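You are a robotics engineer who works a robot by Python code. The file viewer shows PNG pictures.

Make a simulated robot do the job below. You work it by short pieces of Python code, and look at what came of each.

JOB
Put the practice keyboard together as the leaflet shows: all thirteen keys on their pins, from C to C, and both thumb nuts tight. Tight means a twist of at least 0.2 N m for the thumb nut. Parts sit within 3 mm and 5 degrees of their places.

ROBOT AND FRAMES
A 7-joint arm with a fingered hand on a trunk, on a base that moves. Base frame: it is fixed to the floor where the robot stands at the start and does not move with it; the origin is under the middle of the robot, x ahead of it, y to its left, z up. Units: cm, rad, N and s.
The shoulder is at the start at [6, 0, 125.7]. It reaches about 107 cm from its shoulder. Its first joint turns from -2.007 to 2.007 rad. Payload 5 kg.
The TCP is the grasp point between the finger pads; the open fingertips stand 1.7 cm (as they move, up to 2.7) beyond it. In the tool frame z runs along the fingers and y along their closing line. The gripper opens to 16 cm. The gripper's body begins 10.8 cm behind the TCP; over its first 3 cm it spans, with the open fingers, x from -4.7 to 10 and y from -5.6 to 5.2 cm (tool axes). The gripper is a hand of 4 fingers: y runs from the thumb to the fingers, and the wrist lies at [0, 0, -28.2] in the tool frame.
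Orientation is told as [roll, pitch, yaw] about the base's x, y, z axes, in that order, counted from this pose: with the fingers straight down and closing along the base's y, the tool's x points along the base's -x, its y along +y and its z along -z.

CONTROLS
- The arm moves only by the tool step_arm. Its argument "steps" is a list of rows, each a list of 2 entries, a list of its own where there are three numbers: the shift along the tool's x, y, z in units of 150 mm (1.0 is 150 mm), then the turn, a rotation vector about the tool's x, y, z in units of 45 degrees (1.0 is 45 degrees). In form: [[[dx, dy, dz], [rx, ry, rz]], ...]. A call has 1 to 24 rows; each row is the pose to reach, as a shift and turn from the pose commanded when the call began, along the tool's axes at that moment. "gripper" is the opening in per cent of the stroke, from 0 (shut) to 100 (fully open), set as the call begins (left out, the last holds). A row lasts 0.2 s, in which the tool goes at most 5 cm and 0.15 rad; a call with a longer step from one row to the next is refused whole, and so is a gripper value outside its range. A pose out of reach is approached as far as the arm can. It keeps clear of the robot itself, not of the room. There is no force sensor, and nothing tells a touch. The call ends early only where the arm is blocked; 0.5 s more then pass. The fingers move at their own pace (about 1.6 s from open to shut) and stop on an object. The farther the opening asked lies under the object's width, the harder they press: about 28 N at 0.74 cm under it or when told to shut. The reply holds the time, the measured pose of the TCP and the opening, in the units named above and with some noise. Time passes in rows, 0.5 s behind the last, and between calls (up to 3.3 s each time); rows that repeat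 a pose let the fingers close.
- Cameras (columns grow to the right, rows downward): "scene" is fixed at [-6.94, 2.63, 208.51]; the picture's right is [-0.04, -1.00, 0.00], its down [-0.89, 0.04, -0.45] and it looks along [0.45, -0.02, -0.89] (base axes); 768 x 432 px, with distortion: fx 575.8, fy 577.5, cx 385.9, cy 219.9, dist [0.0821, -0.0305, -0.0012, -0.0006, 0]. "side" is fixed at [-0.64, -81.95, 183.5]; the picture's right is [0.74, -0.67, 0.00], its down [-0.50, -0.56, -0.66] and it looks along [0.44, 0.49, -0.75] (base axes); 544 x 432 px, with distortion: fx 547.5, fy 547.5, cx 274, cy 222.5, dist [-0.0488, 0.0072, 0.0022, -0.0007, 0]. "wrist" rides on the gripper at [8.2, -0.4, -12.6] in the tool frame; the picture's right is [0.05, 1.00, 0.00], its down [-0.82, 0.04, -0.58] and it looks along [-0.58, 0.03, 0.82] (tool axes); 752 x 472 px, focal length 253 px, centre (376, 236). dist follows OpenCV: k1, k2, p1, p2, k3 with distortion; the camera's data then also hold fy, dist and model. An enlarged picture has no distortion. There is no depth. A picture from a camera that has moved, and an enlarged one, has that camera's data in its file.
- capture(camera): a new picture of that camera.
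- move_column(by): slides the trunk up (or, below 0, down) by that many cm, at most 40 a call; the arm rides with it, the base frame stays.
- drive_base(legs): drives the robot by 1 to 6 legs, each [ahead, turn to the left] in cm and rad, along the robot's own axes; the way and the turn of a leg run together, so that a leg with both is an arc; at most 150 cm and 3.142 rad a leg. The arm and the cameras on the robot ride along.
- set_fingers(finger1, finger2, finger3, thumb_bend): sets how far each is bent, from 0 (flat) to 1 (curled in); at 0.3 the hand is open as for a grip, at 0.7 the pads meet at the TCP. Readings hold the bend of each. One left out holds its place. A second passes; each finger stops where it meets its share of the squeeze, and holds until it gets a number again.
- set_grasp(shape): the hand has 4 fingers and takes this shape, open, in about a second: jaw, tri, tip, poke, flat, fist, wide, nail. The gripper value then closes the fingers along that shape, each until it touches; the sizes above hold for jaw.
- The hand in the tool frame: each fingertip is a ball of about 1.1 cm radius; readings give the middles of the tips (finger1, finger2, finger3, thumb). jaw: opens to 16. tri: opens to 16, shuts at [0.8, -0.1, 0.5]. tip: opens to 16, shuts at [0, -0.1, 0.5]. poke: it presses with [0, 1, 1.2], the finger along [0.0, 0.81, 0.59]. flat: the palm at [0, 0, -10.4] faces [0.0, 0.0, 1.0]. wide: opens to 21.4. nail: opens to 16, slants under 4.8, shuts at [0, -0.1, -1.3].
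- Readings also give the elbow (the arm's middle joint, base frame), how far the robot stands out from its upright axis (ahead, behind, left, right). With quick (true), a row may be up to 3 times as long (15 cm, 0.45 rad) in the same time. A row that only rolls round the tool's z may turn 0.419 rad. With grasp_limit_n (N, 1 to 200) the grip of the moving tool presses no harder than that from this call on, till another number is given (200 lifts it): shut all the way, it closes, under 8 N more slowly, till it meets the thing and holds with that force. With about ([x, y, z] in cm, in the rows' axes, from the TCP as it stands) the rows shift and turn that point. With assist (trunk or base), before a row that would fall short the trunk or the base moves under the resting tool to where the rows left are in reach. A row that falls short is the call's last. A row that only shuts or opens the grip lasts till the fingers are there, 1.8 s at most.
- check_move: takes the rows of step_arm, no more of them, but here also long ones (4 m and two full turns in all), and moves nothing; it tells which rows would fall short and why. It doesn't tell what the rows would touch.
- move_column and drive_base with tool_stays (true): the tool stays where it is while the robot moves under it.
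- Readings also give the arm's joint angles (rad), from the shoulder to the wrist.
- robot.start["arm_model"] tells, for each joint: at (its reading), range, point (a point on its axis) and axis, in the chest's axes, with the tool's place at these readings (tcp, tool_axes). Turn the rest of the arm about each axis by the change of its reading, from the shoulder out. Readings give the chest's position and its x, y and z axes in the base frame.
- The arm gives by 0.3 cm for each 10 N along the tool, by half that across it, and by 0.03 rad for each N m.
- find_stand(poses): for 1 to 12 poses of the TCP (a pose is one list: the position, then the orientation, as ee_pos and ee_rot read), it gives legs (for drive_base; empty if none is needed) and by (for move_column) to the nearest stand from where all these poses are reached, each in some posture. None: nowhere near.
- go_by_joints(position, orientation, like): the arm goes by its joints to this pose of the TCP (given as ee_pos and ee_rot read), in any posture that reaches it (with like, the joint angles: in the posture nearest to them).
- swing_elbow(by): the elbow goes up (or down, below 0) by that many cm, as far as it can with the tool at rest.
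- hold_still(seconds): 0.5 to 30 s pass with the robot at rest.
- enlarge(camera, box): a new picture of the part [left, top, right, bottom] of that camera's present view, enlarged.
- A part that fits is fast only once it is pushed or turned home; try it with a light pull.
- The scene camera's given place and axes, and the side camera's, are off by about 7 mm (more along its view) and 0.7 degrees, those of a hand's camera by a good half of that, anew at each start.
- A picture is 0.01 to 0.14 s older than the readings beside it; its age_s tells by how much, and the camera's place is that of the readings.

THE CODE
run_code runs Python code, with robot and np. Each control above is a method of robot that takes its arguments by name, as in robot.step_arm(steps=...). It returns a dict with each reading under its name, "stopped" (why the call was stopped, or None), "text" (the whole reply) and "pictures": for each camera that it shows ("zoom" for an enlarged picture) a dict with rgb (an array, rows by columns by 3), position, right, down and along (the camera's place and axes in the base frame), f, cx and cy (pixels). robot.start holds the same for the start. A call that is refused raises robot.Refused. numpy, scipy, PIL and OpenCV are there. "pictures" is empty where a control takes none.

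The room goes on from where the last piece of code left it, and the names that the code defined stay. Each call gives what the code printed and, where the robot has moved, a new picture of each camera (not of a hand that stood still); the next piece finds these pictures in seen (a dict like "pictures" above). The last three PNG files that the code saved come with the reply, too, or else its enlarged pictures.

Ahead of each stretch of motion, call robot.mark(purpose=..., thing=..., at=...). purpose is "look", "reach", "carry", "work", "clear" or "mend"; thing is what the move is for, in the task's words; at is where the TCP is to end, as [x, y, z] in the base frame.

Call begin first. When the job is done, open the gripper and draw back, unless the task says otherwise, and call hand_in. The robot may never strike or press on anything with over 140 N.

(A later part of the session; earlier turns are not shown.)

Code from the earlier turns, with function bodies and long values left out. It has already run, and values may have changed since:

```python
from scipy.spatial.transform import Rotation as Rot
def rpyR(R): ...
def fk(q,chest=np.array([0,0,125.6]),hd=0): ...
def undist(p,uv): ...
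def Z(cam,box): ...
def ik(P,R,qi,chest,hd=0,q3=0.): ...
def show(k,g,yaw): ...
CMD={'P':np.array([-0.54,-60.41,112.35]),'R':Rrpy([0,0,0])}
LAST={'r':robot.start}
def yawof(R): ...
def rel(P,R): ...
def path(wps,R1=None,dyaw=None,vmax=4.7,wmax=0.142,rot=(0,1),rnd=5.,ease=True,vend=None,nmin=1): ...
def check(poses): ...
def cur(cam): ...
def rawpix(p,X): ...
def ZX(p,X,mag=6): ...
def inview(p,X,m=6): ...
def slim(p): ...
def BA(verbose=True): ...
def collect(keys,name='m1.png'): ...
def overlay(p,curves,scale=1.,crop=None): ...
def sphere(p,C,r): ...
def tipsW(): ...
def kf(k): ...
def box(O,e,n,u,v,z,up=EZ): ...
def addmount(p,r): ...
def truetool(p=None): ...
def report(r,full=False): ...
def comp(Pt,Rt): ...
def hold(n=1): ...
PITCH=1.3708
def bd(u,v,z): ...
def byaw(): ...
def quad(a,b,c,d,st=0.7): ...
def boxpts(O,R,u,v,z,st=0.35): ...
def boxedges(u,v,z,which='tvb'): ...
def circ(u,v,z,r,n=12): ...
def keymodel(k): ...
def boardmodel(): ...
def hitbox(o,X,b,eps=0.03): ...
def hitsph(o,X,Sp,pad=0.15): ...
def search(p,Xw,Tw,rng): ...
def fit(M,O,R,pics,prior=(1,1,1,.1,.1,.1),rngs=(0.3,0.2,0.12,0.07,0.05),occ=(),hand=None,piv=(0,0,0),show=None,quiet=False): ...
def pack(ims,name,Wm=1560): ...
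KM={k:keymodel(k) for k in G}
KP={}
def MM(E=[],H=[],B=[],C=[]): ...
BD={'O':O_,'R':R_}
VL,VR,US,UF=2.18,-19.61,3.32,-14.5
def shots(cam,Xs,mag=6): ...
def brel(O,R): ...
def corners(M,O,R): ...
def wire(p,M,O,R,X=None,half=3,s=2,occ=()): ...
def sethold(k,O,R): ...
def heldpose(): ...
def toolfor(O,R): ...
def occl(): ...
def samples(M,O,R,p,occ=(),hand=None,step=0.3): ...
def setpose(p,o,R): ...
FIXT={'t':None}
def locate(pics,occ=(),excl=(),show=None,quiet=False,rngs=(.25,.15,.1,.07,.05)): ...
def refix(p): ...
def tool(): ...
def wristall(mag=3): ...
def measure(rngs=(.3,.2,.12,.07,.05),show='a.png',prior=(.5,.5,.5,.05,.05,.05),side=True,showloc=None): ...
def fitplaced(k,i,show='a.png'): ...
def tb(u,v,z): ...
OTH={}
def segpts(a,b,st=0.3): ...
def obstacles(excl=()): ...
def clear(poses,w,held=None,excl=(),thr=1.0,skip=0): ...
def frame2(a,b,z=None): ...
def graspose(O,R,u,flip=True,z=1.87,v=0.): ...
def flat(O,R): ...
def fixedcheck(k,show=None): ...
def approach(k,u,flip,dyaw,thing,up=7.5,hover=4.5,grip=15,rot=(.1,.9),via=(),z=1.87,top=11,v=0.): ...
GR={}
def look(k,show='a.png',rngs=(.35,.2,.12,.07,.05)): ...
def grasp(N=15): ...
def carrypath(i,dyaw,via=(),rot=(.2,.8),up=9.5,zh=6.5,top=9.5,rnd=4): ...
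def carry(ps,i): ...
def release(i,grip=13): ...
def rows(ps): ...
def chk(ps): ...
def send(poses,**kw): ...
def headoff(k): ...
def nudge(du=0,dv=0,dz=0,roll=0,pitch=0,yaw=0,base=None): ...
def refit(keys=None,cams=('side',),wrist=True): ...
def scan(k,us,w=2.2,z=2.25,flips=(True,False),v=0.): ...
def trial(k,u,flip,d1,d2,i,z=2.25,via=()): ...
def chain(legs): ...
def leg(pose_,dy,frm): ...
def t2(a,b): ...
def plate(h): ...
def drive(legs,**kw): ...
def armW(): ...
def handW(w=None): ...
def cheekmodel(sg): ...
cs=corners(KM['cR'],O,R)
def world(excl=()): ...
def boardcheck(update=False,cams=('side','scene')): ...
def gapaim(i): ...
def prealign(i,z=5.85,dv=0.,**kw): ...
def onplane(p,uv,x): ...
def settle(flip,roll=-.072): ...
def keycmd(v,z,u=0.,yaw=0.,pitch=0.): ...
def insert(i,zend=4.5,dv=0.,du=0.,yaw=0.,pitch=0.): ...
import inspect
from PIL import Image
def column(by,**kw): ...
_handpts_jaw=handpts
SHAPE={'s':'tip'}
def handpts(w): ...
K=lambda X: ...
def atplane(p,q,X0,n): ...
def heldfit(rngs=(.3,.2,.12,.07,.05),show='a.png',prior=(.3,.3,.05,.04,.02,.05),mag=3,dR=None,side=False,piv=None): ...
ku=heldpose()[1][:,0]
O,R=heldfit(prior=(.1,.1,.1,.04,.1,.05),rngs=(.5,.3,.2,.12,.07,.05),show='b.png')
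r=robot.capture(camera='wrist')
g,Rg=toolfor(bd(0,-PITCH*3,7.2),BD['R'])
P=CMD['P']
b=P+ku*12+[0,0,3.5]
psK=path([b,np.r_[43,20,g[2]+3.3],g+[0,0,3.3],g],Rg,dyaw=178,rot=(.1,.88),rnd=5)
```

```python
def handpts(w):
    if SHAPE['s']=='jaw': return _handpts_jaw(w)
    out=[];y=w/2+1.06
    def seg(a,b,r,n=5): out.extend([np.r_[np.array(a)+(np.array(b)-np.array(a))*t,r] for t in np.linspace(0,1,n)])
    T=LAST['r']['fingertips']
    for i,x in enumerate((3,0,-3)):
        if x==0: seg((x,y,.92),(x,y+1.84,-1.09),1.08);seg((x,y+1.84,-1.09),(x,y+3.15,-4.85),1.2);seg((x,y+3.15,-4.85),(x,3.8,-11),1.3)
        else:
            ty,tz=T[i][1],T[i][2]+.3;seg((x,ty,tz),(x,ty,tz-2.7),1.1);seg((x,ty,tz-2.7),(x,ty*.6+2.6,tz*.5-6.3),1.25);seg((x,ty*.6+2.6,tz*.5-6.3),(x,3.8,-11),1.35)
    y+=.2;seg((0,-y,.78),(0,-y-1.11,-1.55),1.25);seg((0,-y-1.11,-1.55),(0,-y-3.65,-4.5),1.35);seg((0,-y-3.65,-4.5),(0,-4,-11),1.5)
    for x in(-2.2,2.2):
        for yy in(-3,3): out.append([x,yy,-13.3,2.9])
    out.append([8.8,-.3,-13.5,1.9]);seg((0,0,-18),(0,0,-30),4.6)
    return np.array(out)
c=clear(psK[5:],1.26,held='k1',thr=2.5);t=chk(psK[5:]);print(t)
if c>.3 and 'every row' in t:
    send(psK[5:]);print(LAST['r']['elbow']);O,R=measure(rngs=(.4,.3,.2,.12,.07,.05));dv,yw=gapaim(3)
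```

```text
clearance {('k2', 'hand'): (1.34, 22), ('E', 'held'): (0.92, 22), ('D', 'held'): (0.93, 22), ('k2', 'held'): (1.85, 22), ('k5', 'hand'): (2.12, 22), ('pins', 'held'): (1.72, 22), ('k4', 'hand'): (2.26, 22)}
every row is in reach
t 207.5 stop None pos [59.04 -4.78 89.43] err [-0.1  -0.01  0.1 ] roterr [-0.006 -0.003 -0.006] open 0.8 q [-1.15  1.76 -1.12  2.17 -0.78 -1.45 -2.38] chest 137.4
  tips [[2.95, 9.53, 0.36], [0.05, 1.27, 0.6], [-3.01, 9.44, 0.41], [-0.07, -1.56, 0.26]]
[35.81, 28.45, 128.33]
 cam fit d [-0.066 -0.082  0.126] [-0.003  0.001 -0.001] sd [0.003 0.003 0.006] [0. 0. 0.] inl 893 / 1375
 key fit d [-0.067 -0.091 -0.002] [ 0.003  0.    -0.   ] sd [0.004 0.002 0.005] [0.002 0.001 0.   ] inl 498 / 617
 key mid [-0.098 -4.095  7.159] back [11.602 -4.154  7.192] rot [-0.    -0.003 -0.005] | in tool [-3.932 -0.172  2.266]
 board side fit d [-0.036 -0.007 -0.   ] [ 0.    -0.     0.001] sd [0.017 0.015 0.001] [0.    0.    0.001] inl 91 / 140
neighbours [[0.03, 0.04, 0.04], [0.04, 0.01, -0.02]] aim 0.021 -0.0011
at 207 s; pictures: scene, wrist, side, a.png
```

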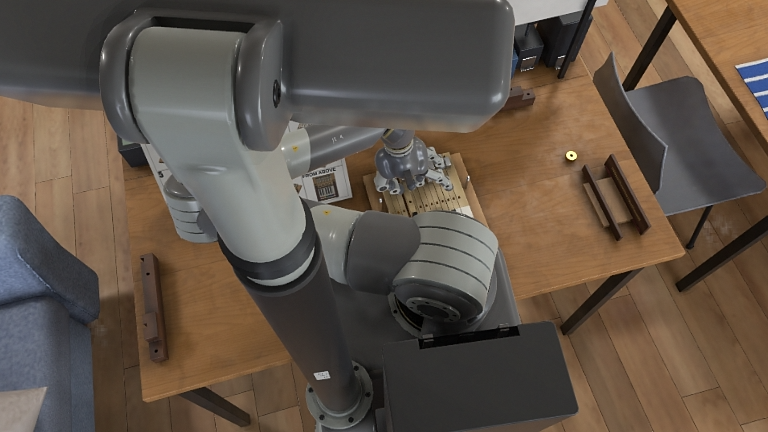

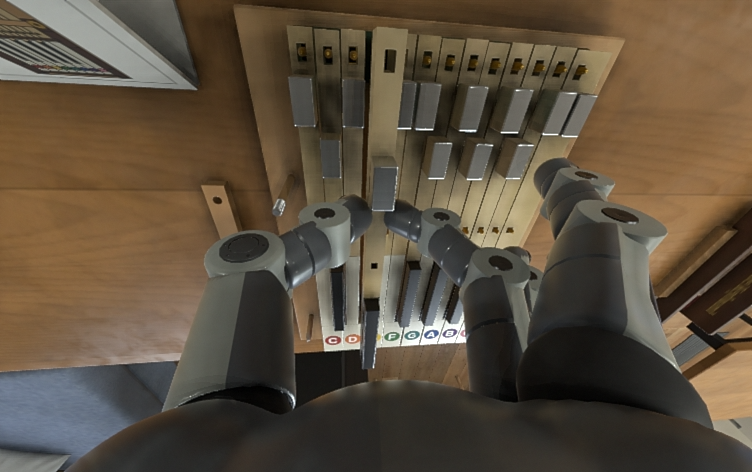

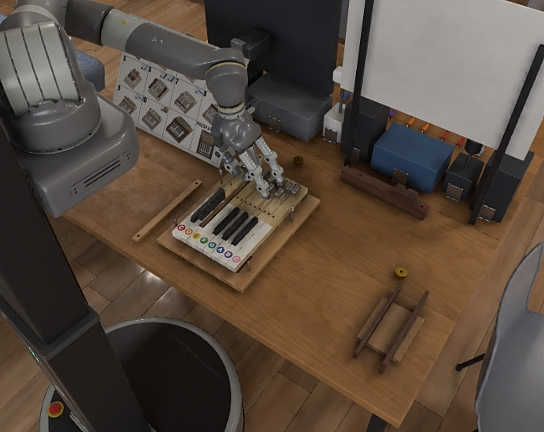

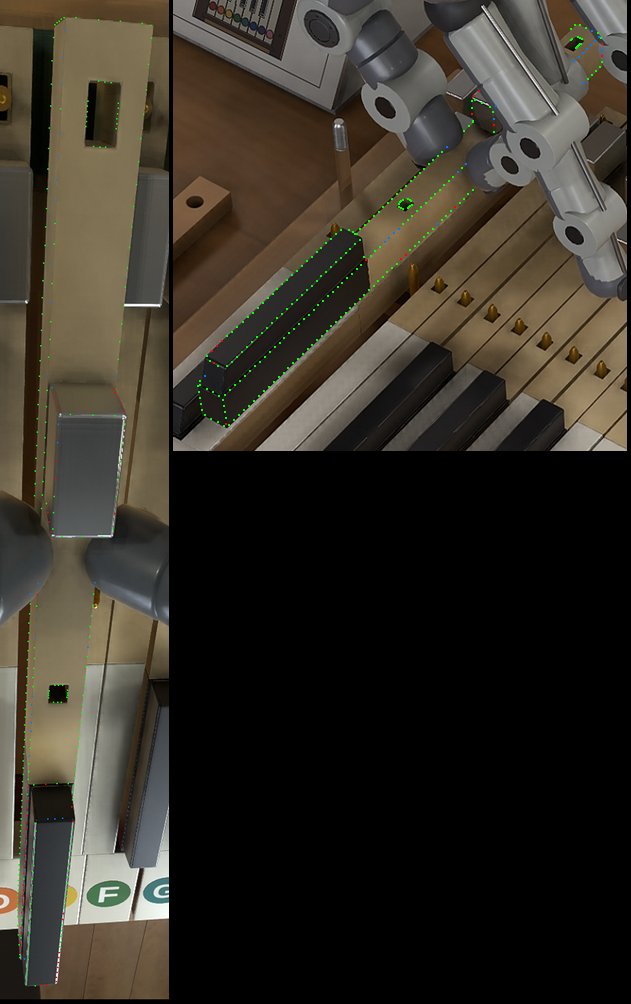

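```python
O,R=prealign(3,dv=dv,yaw=yw,u=0.0)
for z in (4.85,4.75): clear([keycmd(-PITCH*3+.01,z,0.,0.,-.012)],1.26,excl=['pins','k1'],thr=.6)
```

```text
t 208.4 stop None pos [59.09 -4.87 87.86] err [-0.15 -0.14 -0.14] roterr [-0.005  0.002 -0.001] open 0.8 q [-1.13  1.76 -1.09  2.14 -0.79 -1.41 -2.41] chest 137.73
  tips [[2.95, 9.53, 0.36], [0.05, 1.27, 0.6], [-3.01, 9.44, 0.41], [-0.07, -1.56, 0.26]]
 cam fit d [-0.032 -0.136 -0.094] [-0.002  0.002  0.001] sd [0.003 0.002 0.006] [0. 0. 0.] inl 890 / 1369
 key fit d [-0.007 -0.004  0.001] [ 0.001 -0.     0.   ] sd [0.005 0.002 0.006] [0.002 0.001 0.   ] inl 509 / 615
 key mid [-0.126 -4.168  5.846] back [11.574 -4.137  5.8  ] rot [0.002 0.004 0.003] | in tool [-3.939 -0.171  2.265]
 board side fit d [-0.04  -0.005 -0.   ] [ 0.    -0.     0.001] sd [0.017 0.015 0.001] [0.    0.    0.001] inl 99 / 140
clearance {('k2', 'hand'): (-0.02, 1), ('k4', 'hand'): (0.06, 1), ('E', 'hand'): (0.54, 1)}
clearance {('k2', 'hand'): (-0.04, 1), ('k4', 'hand'): (-0.04, 1), ('E', 'hand'): (0.44, 1)}
at 208 s; pictures: scene, wrist, side, a.png
```

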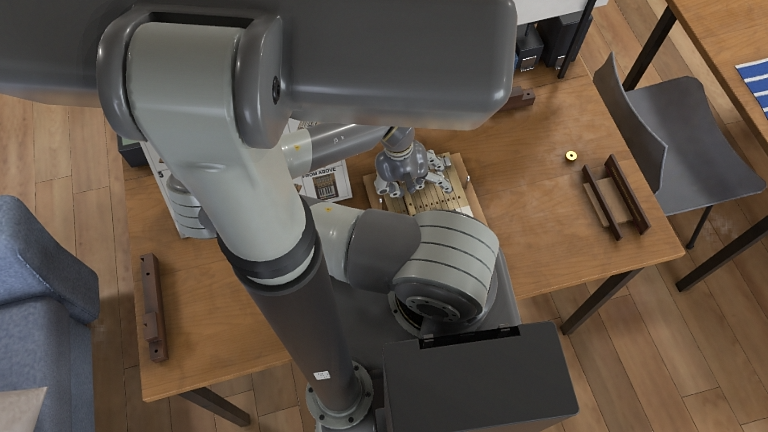

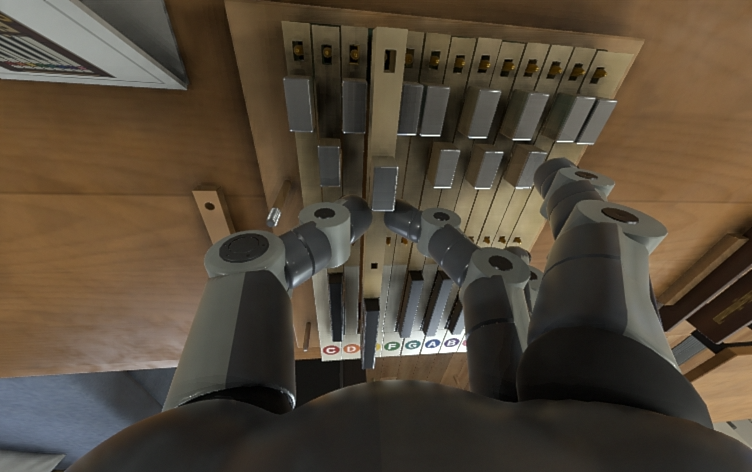

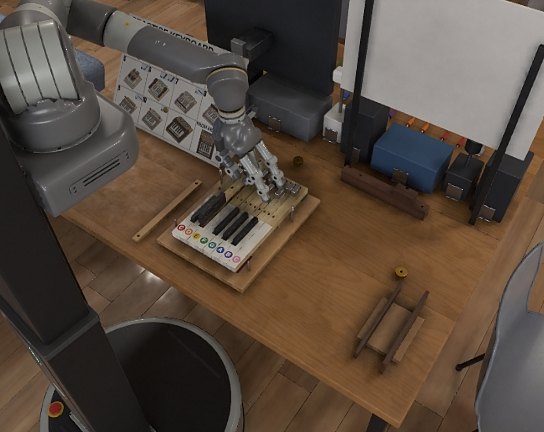

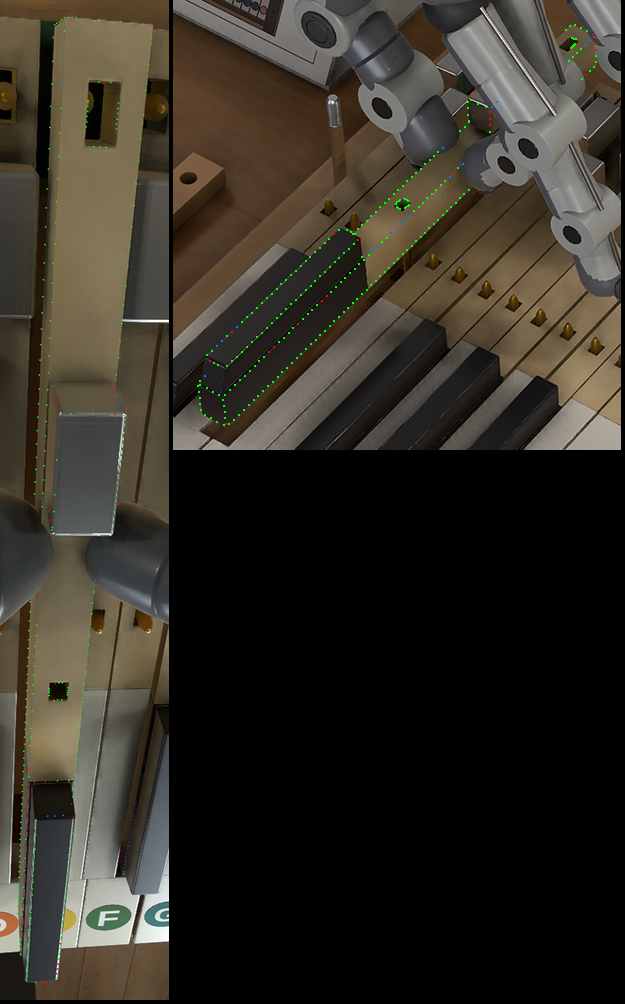

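```python
ok=insert(3,4.8,dv=0.01,du=0.0,yaw=-0.001,pitch=-0.013)
```

```text
clearance {('k2', 'hand'): (-0.03, 4), ('k4', 'hand'): (0.02, 4), ('E', 'hand'): (0.5, 4)}
t 209.6 stop None pos [59.18 -4.74 86.92] err [-0.13 -0.09 -0.11] roterr [-0.006  0.001  0.003] open 0.8 q [-1.12  1.75 -1.06  2.13 -0.78 -1.36 -2.44] chest 137.57
  tips [[2.95, 9.53, 0.36], [0.05, 1.27, 0.6], [-3.01, 9.44, 0.41], [-0.07, -1.56, 0.26]]
 cam fit d [-0.011 -0.111  0.004] [-0.     0.001  0.   ] sd [0.003 0.002 0.006] [0. 0. 0.] inl 870 / 1349
 key fit d [ 0.004  0.006 -0.018] [-0.002 -0.003 -0.002] sd [0.004 0.002 0.006] [0.002 0.001 0.   ] inl 439 / 554
 key mid [ 0.017 -4.092  4.714] back [11.716 -4.078  4.898] rot [-0.004 -0.016  0.001] | in tool [-3.931 -0.176  2.283]
 board side fit d [-0.039 -0.003 -0.   ] [ 0.    -0.     0.001] sd [0.017 0.015 0.001] [0.    0.    0.001] inl 87 / 133
front z 4.53 front v 0.01 ON PINS
at 210 s; pictures: scene, wrist, side, a.png
```

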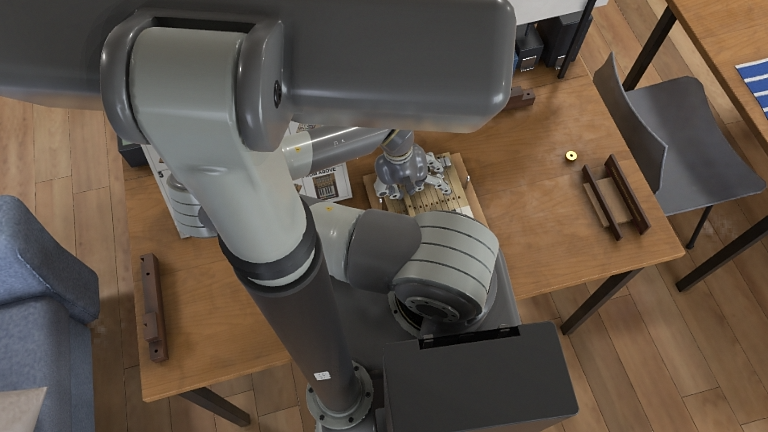

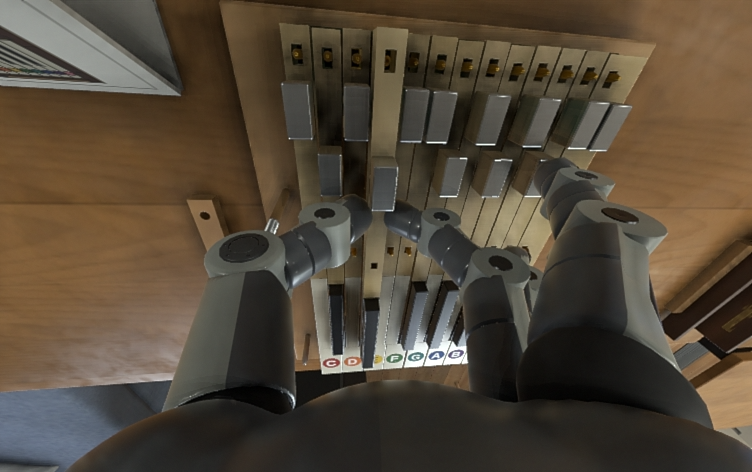

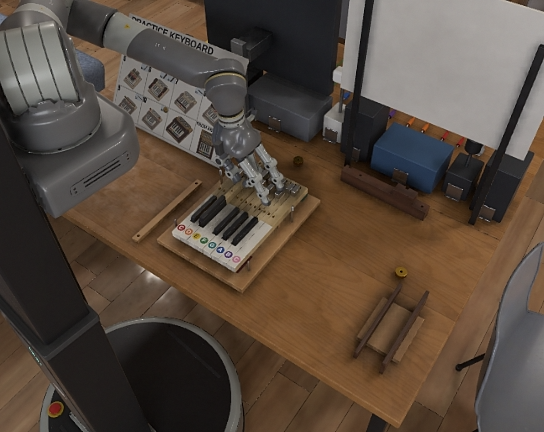

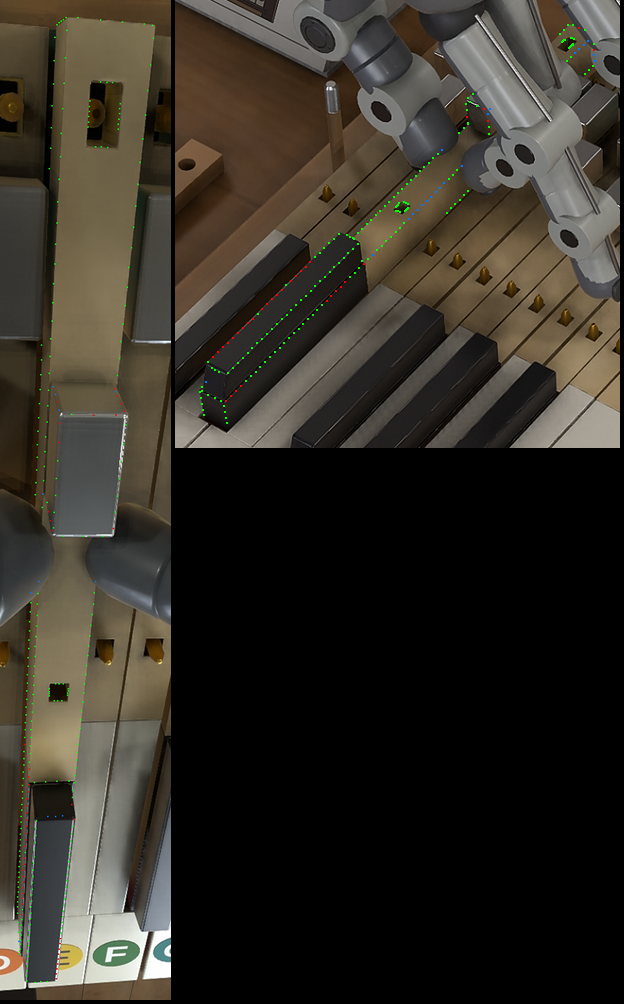

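```python
release(3,grip=12)
```

```text
t 210.7 stop None pos [59.16 -4.73 86.96] err [-0.15 -0.08 -0.06] roterr [-0.006  0.001  0.003] open 1.97 q [-1.12  1.75 -1.06  2.13 -0.78 -1.36 -2.44] chest 137.56
  tips [[3.03, 10.13, 0.22], [-0.02, 1.96, 0.6], [-3.03, 10.0, 0.19], [0.01, -2.02, 0.37]]
fit d [0.074 0.004 0.048] [ 0.012 -0.002  0.   ] sd [0.005 0.002 0.007] [0.004 0.001 0.   ] inl 341 / 417
placed k1 [0.078 0.025 3.028] [ 0.012 -0.002  0.   ]
at 211 s; pictures: scene, wrist, side, c.png
```

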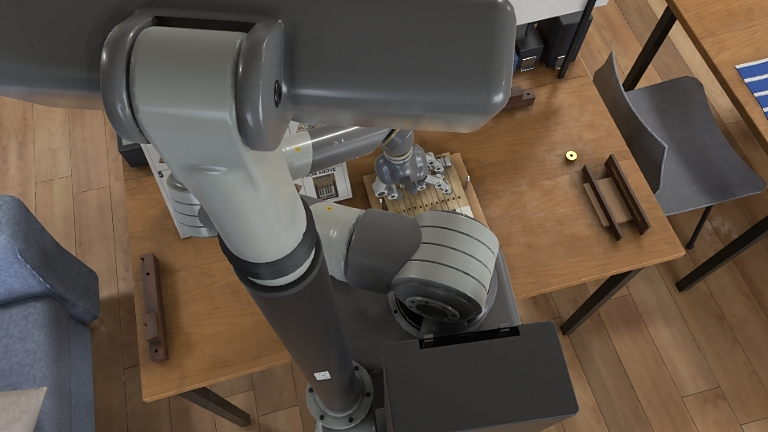

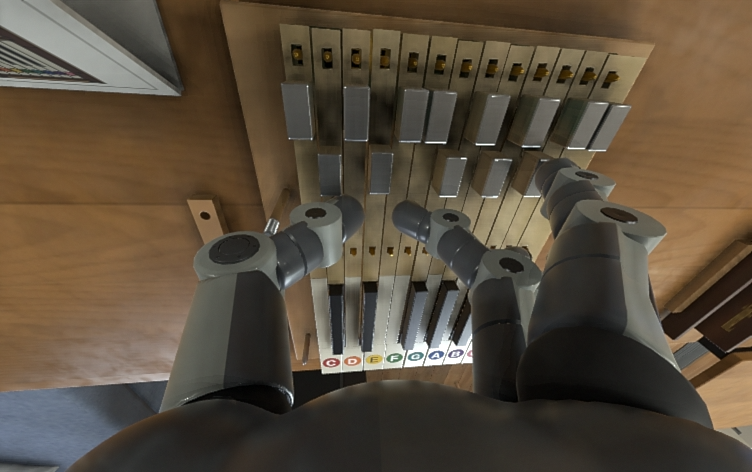

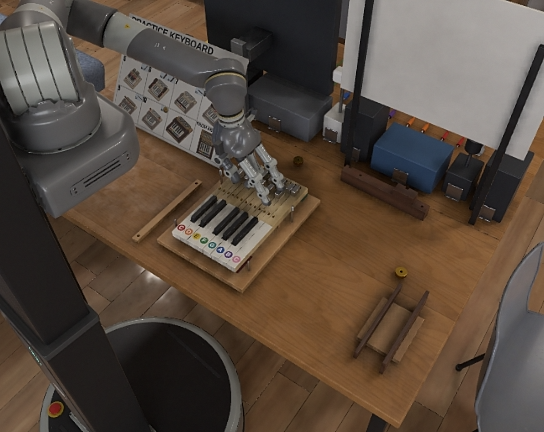

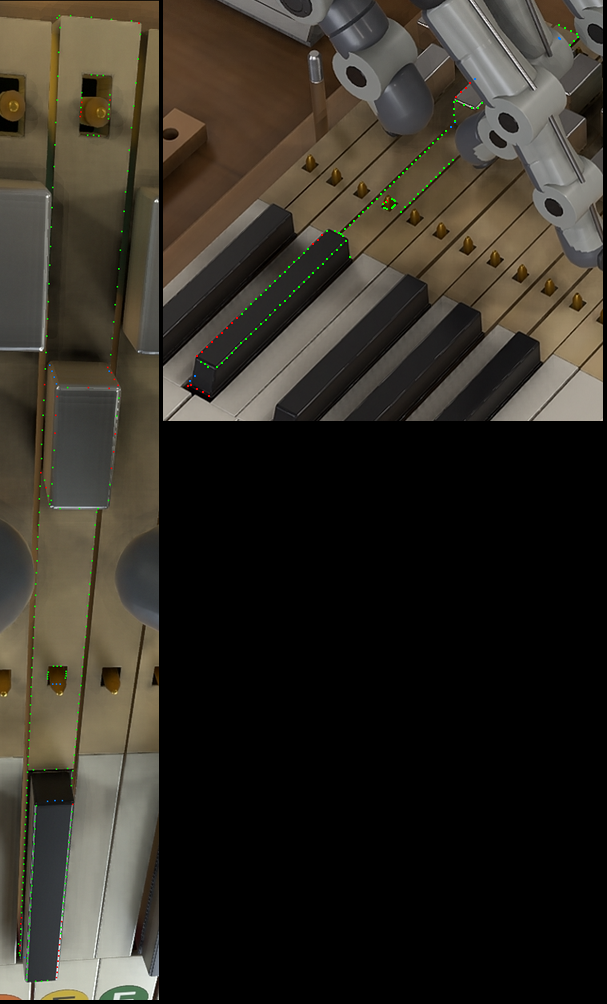

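```python
KP['cL']=OTH.pop('cL');print(KM['cL']['B'],KM['cL']['C'])
KP['cL']=fixedcheck('cL',show='a.png');print(KP['cL'][0],yawof(KP['cL'][1]))
DR=-0.05
g,Rg=graspose(*flat(*KP['cL']),12.57,False,5.7);print(g,yawof(Rg),yawof(CMD['R']))
ps=path([CMD['P']+[0,0,8],np.r_[45,15,95],g+[0,0,9],g+[0,0,4.5]],Rg,dyaw=0,rot=(.1,.9),rnd=4);print(len(ps),chk(ps+[(g,Rg)]))
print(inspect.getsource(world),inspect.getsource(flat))
```

```text
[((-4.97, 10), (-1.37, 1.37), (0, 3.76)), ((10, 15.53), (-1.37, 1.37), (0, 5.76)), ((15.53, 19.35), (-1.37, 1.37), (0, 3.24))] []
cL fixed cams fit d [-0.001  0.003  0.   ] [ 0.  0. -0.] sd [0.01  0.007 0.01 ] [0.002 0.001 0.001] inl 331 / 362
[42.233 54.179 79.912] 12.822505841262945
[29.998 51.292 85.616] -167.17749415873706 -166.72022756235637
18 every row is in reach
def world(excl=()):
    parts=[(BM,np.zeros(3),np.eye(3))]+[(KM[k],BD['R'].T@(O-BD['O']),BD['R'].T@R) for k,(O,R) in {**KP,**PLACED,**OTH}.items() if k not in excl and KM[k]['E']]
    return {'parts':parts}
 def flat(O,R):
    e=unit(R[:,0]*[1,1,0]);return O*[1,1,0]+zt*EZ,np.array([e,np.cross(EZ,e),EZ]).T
at 211 s; pictures: scene, wrist, side, a.png
```

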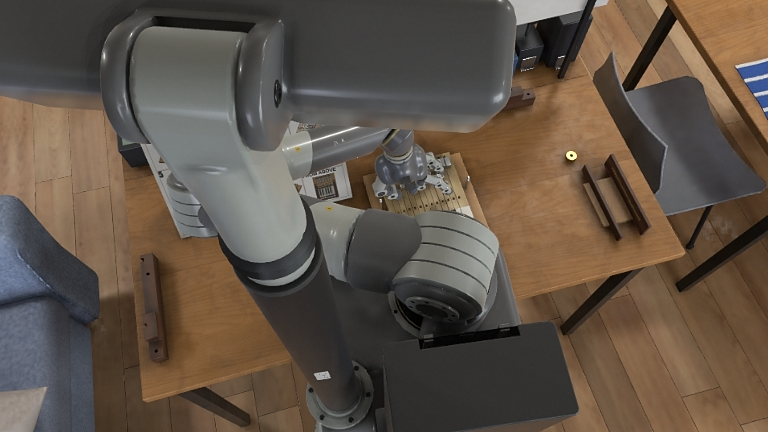

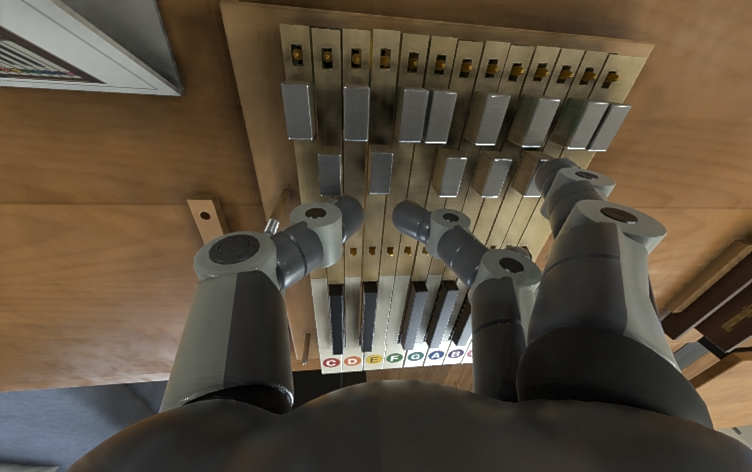

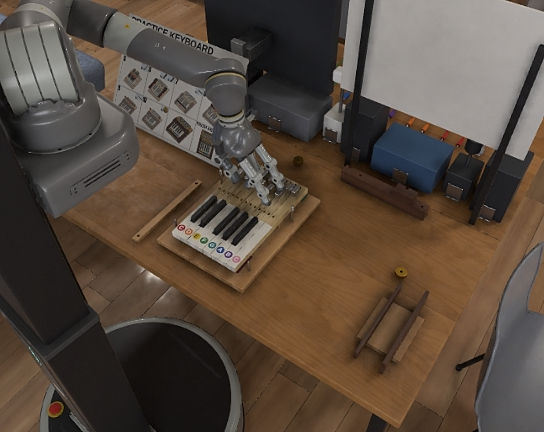

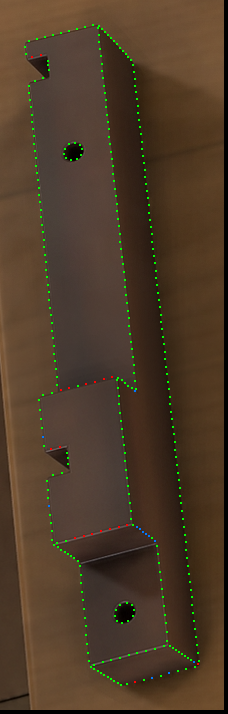

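```python
robot.mark(purpose='reach',thing='left cheek',at=list(g))
ps=path([CMD['P']+[0,0,5],CMD['P']+[-5,4,7.5]],rnd=3);c=clear(ps,1.9);print(chk(ps))
send(ps);r=robot.set_grasp(shape='jaw');LAST['r']=r;SHAPE['s']='jaw';print(r['fingertips'])
ps=path([g+[3,-8,9],g+[0,0,8],g+[0,0,4.0]],Rg,dyaw=0,rot=(.1,.9),rnd=4);t=chk(ps+[(g,Rg)]);print(len(ps),t);c=clear(ps[:6],16,thr=2);c=clear(ps+[(g,Rg)],4.3,excl=['cL'],thr=2)
if 'every row' in t and c>.5:
    send(ps,gripper=27);GR.update(k='cL',u=12.57,flip=False,z=5.7,v=0.,thing='left cheek');look('cL');print(LAST['r']['elbow'])
```

```text
clearance {('k4', 'hand'): (0.63, 1), ('k5', 'hand'): (0.78, 1), ('k2', 'hand'): (-0.07, 1)}
every row is in reach
t 212.1 stop None pos [54.12 -0.76 94.15] err [-0.19 -0.12 -0.38] roterr [-0.011 -0.002  0.   ] open 2.04 q [-1.32  1.6  -1.12  2.35 -0.87 -1.39 -2.38] chest 137.8
  tips [[2.94, 12.42, -1.52], [-0.01, 2.0, 0.6], [-3.02, 12.45, -1.43], [0.0, -2.24, 0.4]]
[[3.0, 9.04, 0.57], [-0.04, 8.51, 0.8], [-2.97, 9.26, 0.59], [-0.02, -8.73, 0.65]]
15 every row is in reach
clearance {}
clearance {}
t 216.7 stop None pos [29.84 51.28 89.29] err [-0.16 -0.01 -0.32] roterr [-0.007 -0.004 -0.004] open 4.3 q [-1.78  1.31 -0.66  1.47 -1.92 -0.91 -0.74] chest 137.65
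  tips [[3.03, 3.13, 0.68], [0.01, 3.21, 0.64], [-2.98, 3.13, 0.62], [0.0, -3.39, 0.45]]
 cam Traceback (most recent call last):
  File "code125", line 6, in <module>
    send(ps,gripper=27);GR.update(k='cL',u=12.57,flip=False,z=5.7,v=0.,thing='left cheek');look('cL');print(LAST['r']['elbow'])
                                                                                           ~~~~^^^^^^
  File "code39", line 11, in look
    FIXT['t']=None;wa=wristall();print(' cam ',end='');locate(wa,excl=[k],occ=[(KM[k],*KP[k])]);O,R=KP[k];cs=corners(KM[k],O,R)
                                                       ~~~~~~^^^^^^^^^^^^^^^^^^^^^^^^^^^^^^^^^^
  File "code34", line 21, in locate
    O,R=fit(world(excl),BD['O'],BD['R'],pics,hand=handW(),occ=occ,prior=(.07,.07,.07,.002,.002,.002),piv=piv,rngs=rngs,show=show,quiet=quiet)
        ~~~^^^^^^^^^^^^^^^^^^^^^^^^^^^^^^^^^^^^^^^^^^^^^^^^^^^^^^^^^^^^^^^^^^^^^^^^^^^^^^^^^^^^^^^^^^^^^^^^^^^^^^^^^^^^^^^^^^^^^^^^^^^^^^^^^^
  File "code28", line 87, in fit
    w=np.concatenate([d[4] for d in D])
ValueError: need at least one array to concatenate
at 217 s; pictures: scene, wrist, side, 2655_zoom.png, 2656_zoom.png, 2657_zoom.png
```

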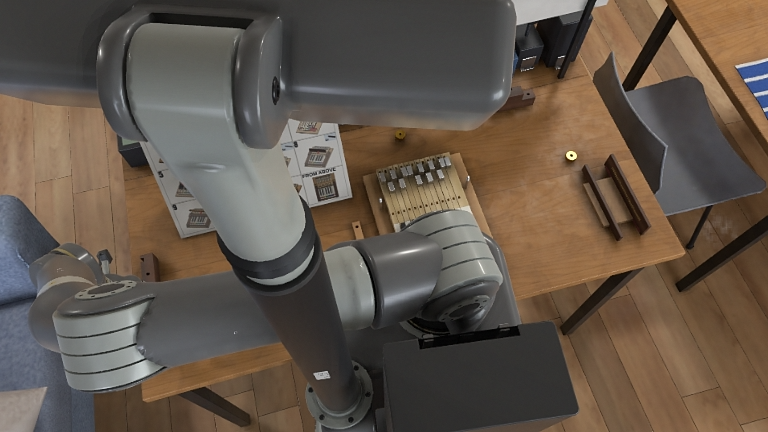

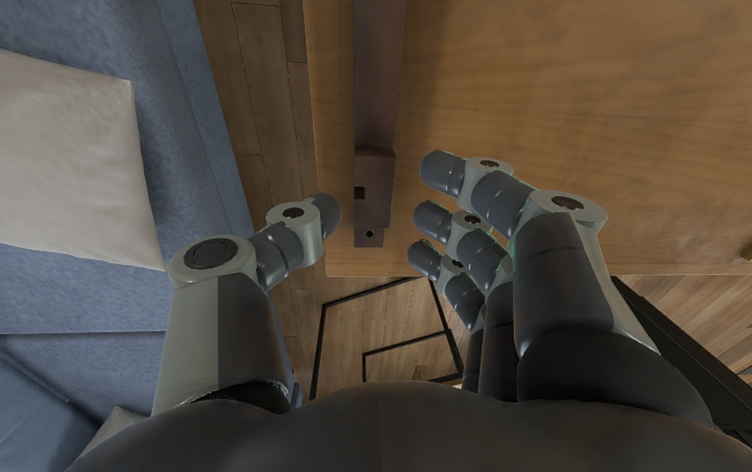

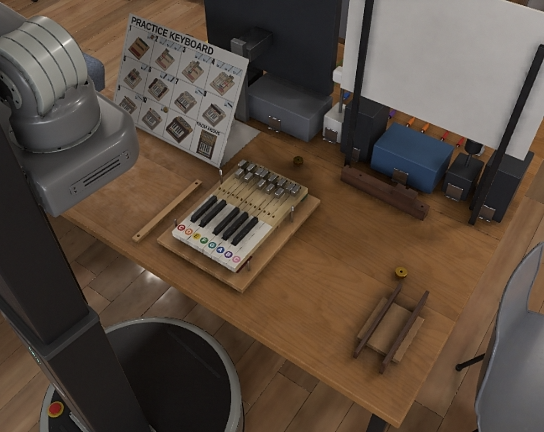

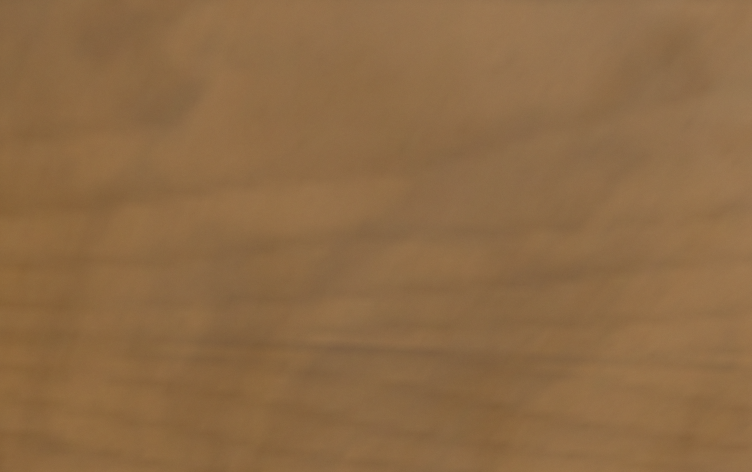

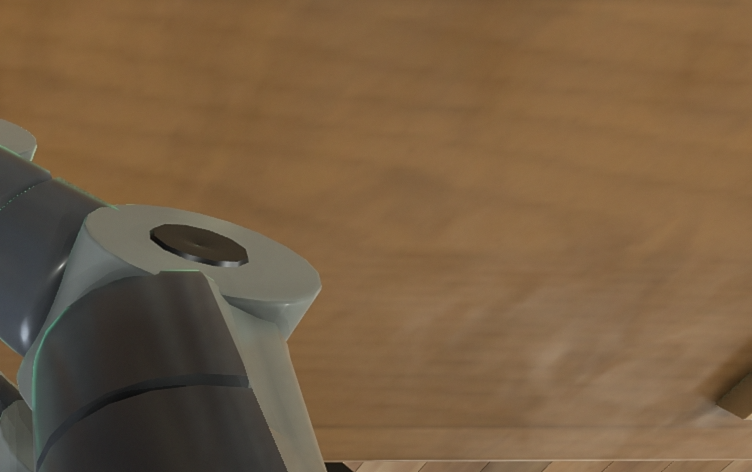

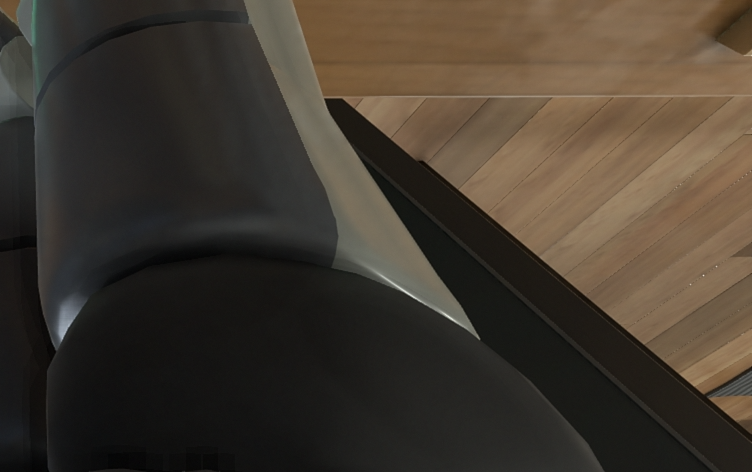

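```python
_locate=locate
def locate(pics,**kw):
    try: _locate(pics,**kw)
    except ValueError: FIXT['t']=None;print('no landmarks')
look('cL');print(LAST['r']['elbow'])
O,R=KP['cL'];P,Rt=tool();print(R.T@(P-O))
```

```text
cam no landmarks
 key fit d [-0.029 -0.138 -0.013] [-0.007  0.003 -0.001] sd [0.011 0.008 0.019] [0.001 0.001 0.001] inl 169 / 210
 true-cmd [-0.16  -0.01  -0.324] [-0.007 -0.004 -0.004]
[11.24, 30.86, 144.98]
[12.73   0.155  9.432]
at 217 s; pictures: a.png
```

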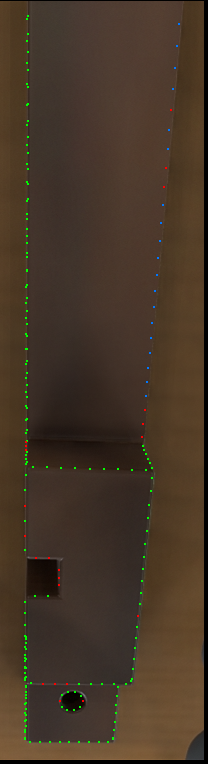

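```python
grasp(26);print(LAST['r']['fingertips'])
def partcmd(O,R=None,w=(0,0,0),c=True):
    R=(BD['R'] if R is None else R);R=Rot.from_rotvec(BD['R']@np.array(w,float)).as_matrix()@R
    t=toolfor(O,R);return comp(*t) if c else t
g,Rg=partcmd(bd(UF,VL,8.3),c=False);print(g)
P=CMD['P']
ps=path([P+[0,0,7],np.r_[40,25,g[2]+2],g+[0,0,2],g],Rg,dyaw=-180,rot=(.15,.85),rnd=5);print(len(ps),chk(ps));clear(ps,2.74,held='cL',thr=2.5)
```

```text
t 217.8 stop None pos [30.07 51.46 85.56] err [-0.09  0.01 -0.38] roterr [-0.005  0.002 -0.004] open 4.3 q [-1.74  1.38 -0.63  1.42 -1.9  -0.87 -0.77] chest 137.65
  tips [[3.04, 3.24, 0.73], [0.01, 3.21, 0.64], [-2.98, 3.13, 0.62], [0.0, -3.39, 0.45]]
t 219.1 stop None pos [30.06 51.45 85.57] err [-0.09  0.   -0.37] roterr [-0.004  0.002 -0.004] open 2.37 q [-1.74  1.38 -0.63  1.42 -1.89 -0.87 -0.77] chest 137.64
  tips [[2.97, 1.99, 0.69], [0.01, 2.17, 0.69], [-3.0, 2.21, 0.62], [0.02, -2.48, 0.42]]
 cam no landmarks
 key fit d [-0.084 -0.091  0.02 ] [0.002 0.001 0.002] sd [0.015 0.016 0.025] [0.004 0.001 0.001] inl 117 / 143
 in tool [12.616 -0.461  5.558] [-0.045 -0.006  0.002] true-cmd [-0.093  0.002 -0.368]
[[2.97, 1.99, 0.69], [0.01, 2.17, 0.69], [-3.0, 2.21, 0.62], [0.02, -2.48, 0.42]]
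[52.005  0.252 93.862]
28 every row is in reach
clearance {('studs', 'held'): (0.75, 28)}
at 219 s; pictures: scene, wrist, side, a.png
```

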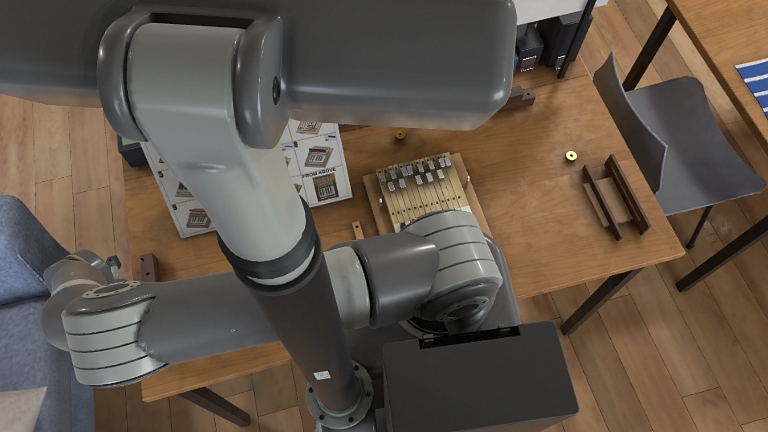

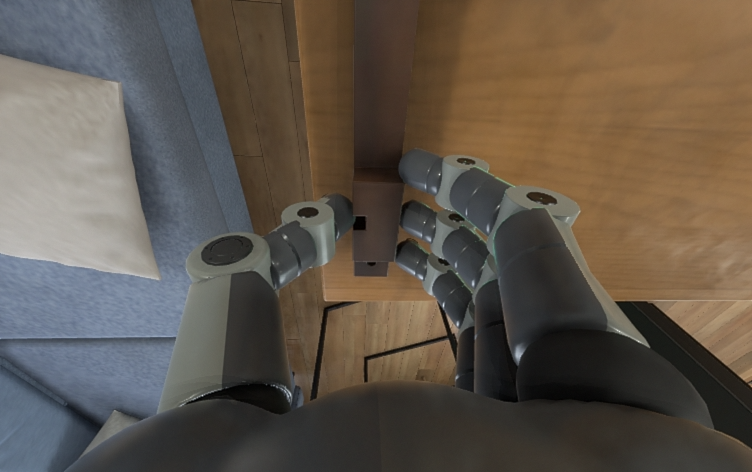

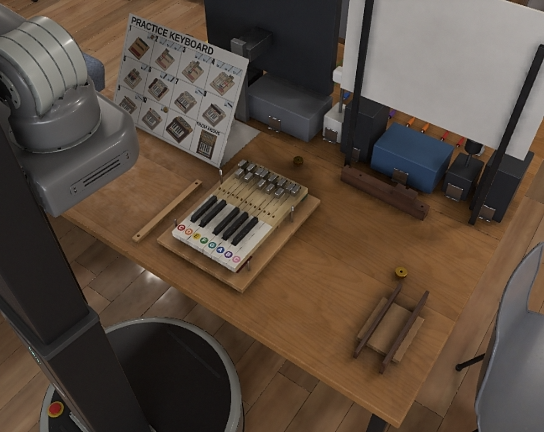

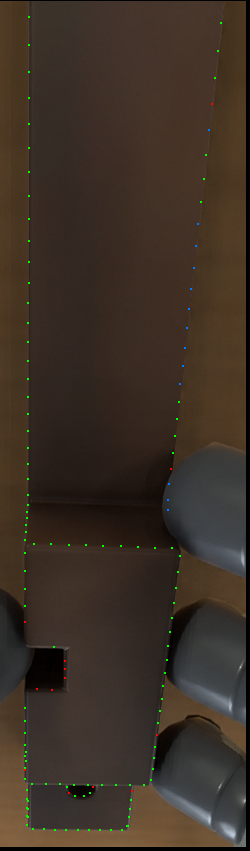

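```python
robot.mark(purpose='carry',thing='left cheek',at=list(partcmd(bd(UF,VL,1.8),c=False)[0]))
send(ps[:4]);FIXT['t']=None
O,R=heldfit(prior=(.1,.1,.1,.04,.05,.03),rngs=(.4,.3,.2,.12,.07,.05),show='b.png');print(R[2,0])
if abs(R[2,0])<.07:
    g,Rg=partcmd(bd(UF,VL,8.3),c=False)
    dy=(yawof(Rg)-yawof(CMD['R']))%360-360
    ps=path([np.r_[40,25,g[2]+2],g+[0,0,2],g],Rg,dyaw=dy,rot=(0.0,.85),rnd=5);t=chk(ps);print(dy,len(ps),t);c=clear(ps,2.74,held='cL',thr=2.5)
    if 'every row' in t and c>.4: send(ps)
```

```text
t 220.4 stop None pos [32.51 45.4  93.35] err [ 0.07  0.1  -0.27] roterr [-0.004  0.005 -0.   ] open 2.3 q [-1.78  1.16 -0.69  1.73 -1.86 -0.85 -0.77] chest 137.56
  tips [[3.02, 2.03, 0.52], [0.01, 2.17, 0.69], [-2.94, 2.04, 0.55], [-0.06, -2.3, 0.34]]
fit d [0.028 0.1   0.17 ] [-0.022 -0.018 -0.05 ] sd [0.015 0.004 0.021] [0.001 0.002 0.001] inl 185 / 205
 in tool [12.48   0.137  5.648] [-0.067  0.013 -0.048] [-0.067 -0.013 -0.048]
0.020067145994258573
-165.7331061277313 24 every row is in reach
clearance {('studs', 'held'): (0.75, 24)}
t 225.6 stop None pos [51.86  0.19 93.52] err [-0.14  0.04 -0.17] roterr [-0.004 -0.001  0.003] open 2.03 q [-0.84  1.1  -0.75  2.38 -1.12 -0.86  0.19] chest 137.77
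  tips [[2.99, 1.38, 0.41], [0.01, 2.17, 0.69], [-3.03, 1.76, 0.5], [0.08, -2.01, 0.28]]
at 226 s; pictures: scene, wrist, side, b.png
```

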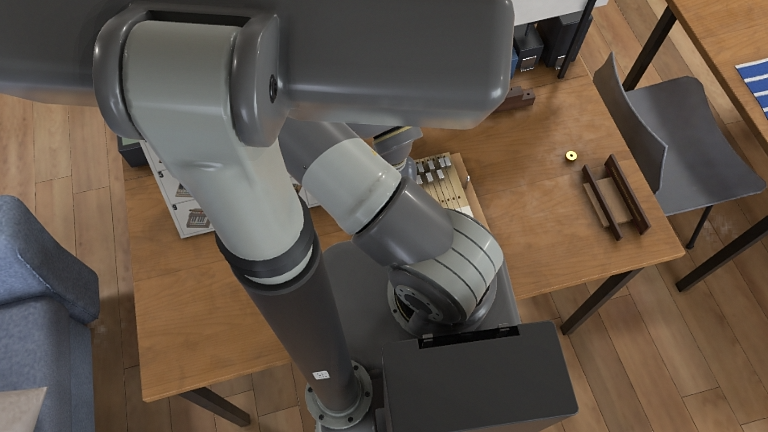

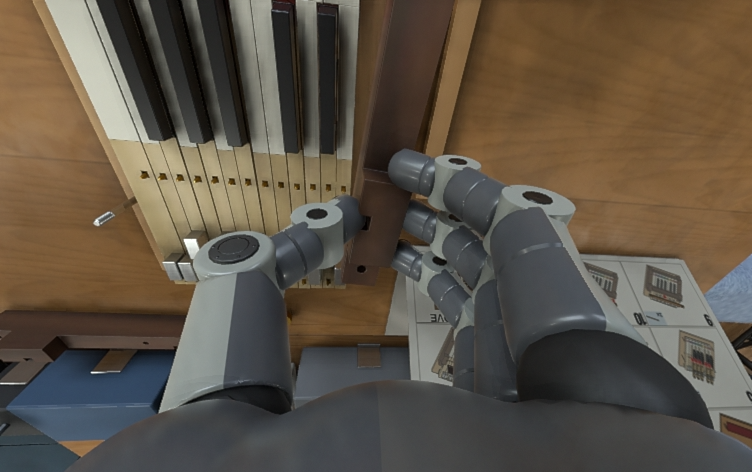

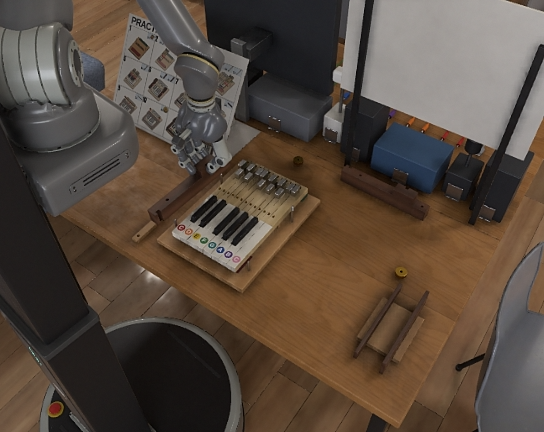

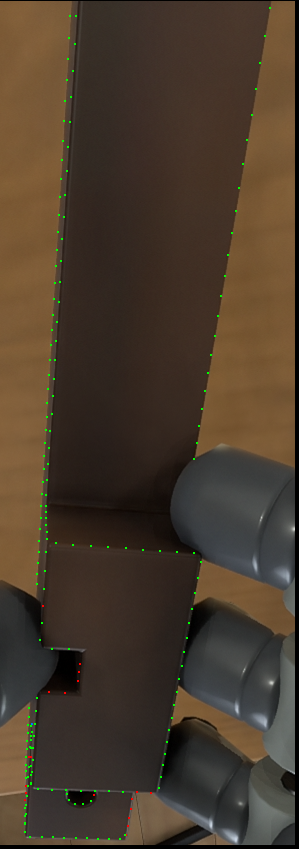

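```python
O,R=heldpose();cs=corners(KM['cL'],O,R);cs=np.vstack([cs,cs+[0,0,-4],cs+[0,3,0]])
SS=shots('side',cs);Image.fromarray(SS[0]['rgb']).save('b.png')
FIXT['t']=None;wa=wristall();locate(wa,occ=[(KM['cL'],O,R)],excl=['cL'])
WW=[refix(p) for p in shots('wrist',cs,3)];Image.fromarray(WW[0]['rgb']).save('c.png');print(SS[0]['rgb'].shape,WW[0]['rgb'].shape)
```

```text
Traceback (most recent call last):
  File "code129", line 1, in <module>
    O,R=heldpose();cs=corners(KM['cL'],O,R);cs=np.vstack([cs,cs+[0,0,-4],cs+[0,3,0]])
                                               ~~~~~~~~~^^^^^^^^^^^^^^^^^^^^^^^^^^^^^
ValueError: setting an array element with a sequence. The requested array has an inhomogeneous shape after 1 dimensions. The detected shape was (59,) + inhomogeneous part.
at 226 s; pictures: none, as the robot has not moved
```

```python
O,R=heldpose();cs=np.array(corners(KM['cL'],O,R));cs=np.vstack([cs,cs+[0,0,-4],cs+[0,3,0]])
SS=shots('side',cs);Image.fromarray(SS[0]['rgb']).save('b.png')
FIXT['t']=None;wa=wristall();locate(wa,occ=[(KM['cL'],O,R)],excl=['cL'])
WW=[refix(p) for p in shots('wrist',cs,3)];Image.fromarray(WW[0]['rgb']).save('c.png');print(SS[0]['rgb'].shape,WW[0]['rgb'].shape)
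```

```text
fit d [-0.007  0.05  -0.031] [-0.001 -0.001  0.002] sd [0.009 0.005 0.012] [0.001 0.001 0.   ] inl 892 / 1250
(622, 583, 3) (876, 752, 3)
at 226 s; pictures: b.png, c.png
```

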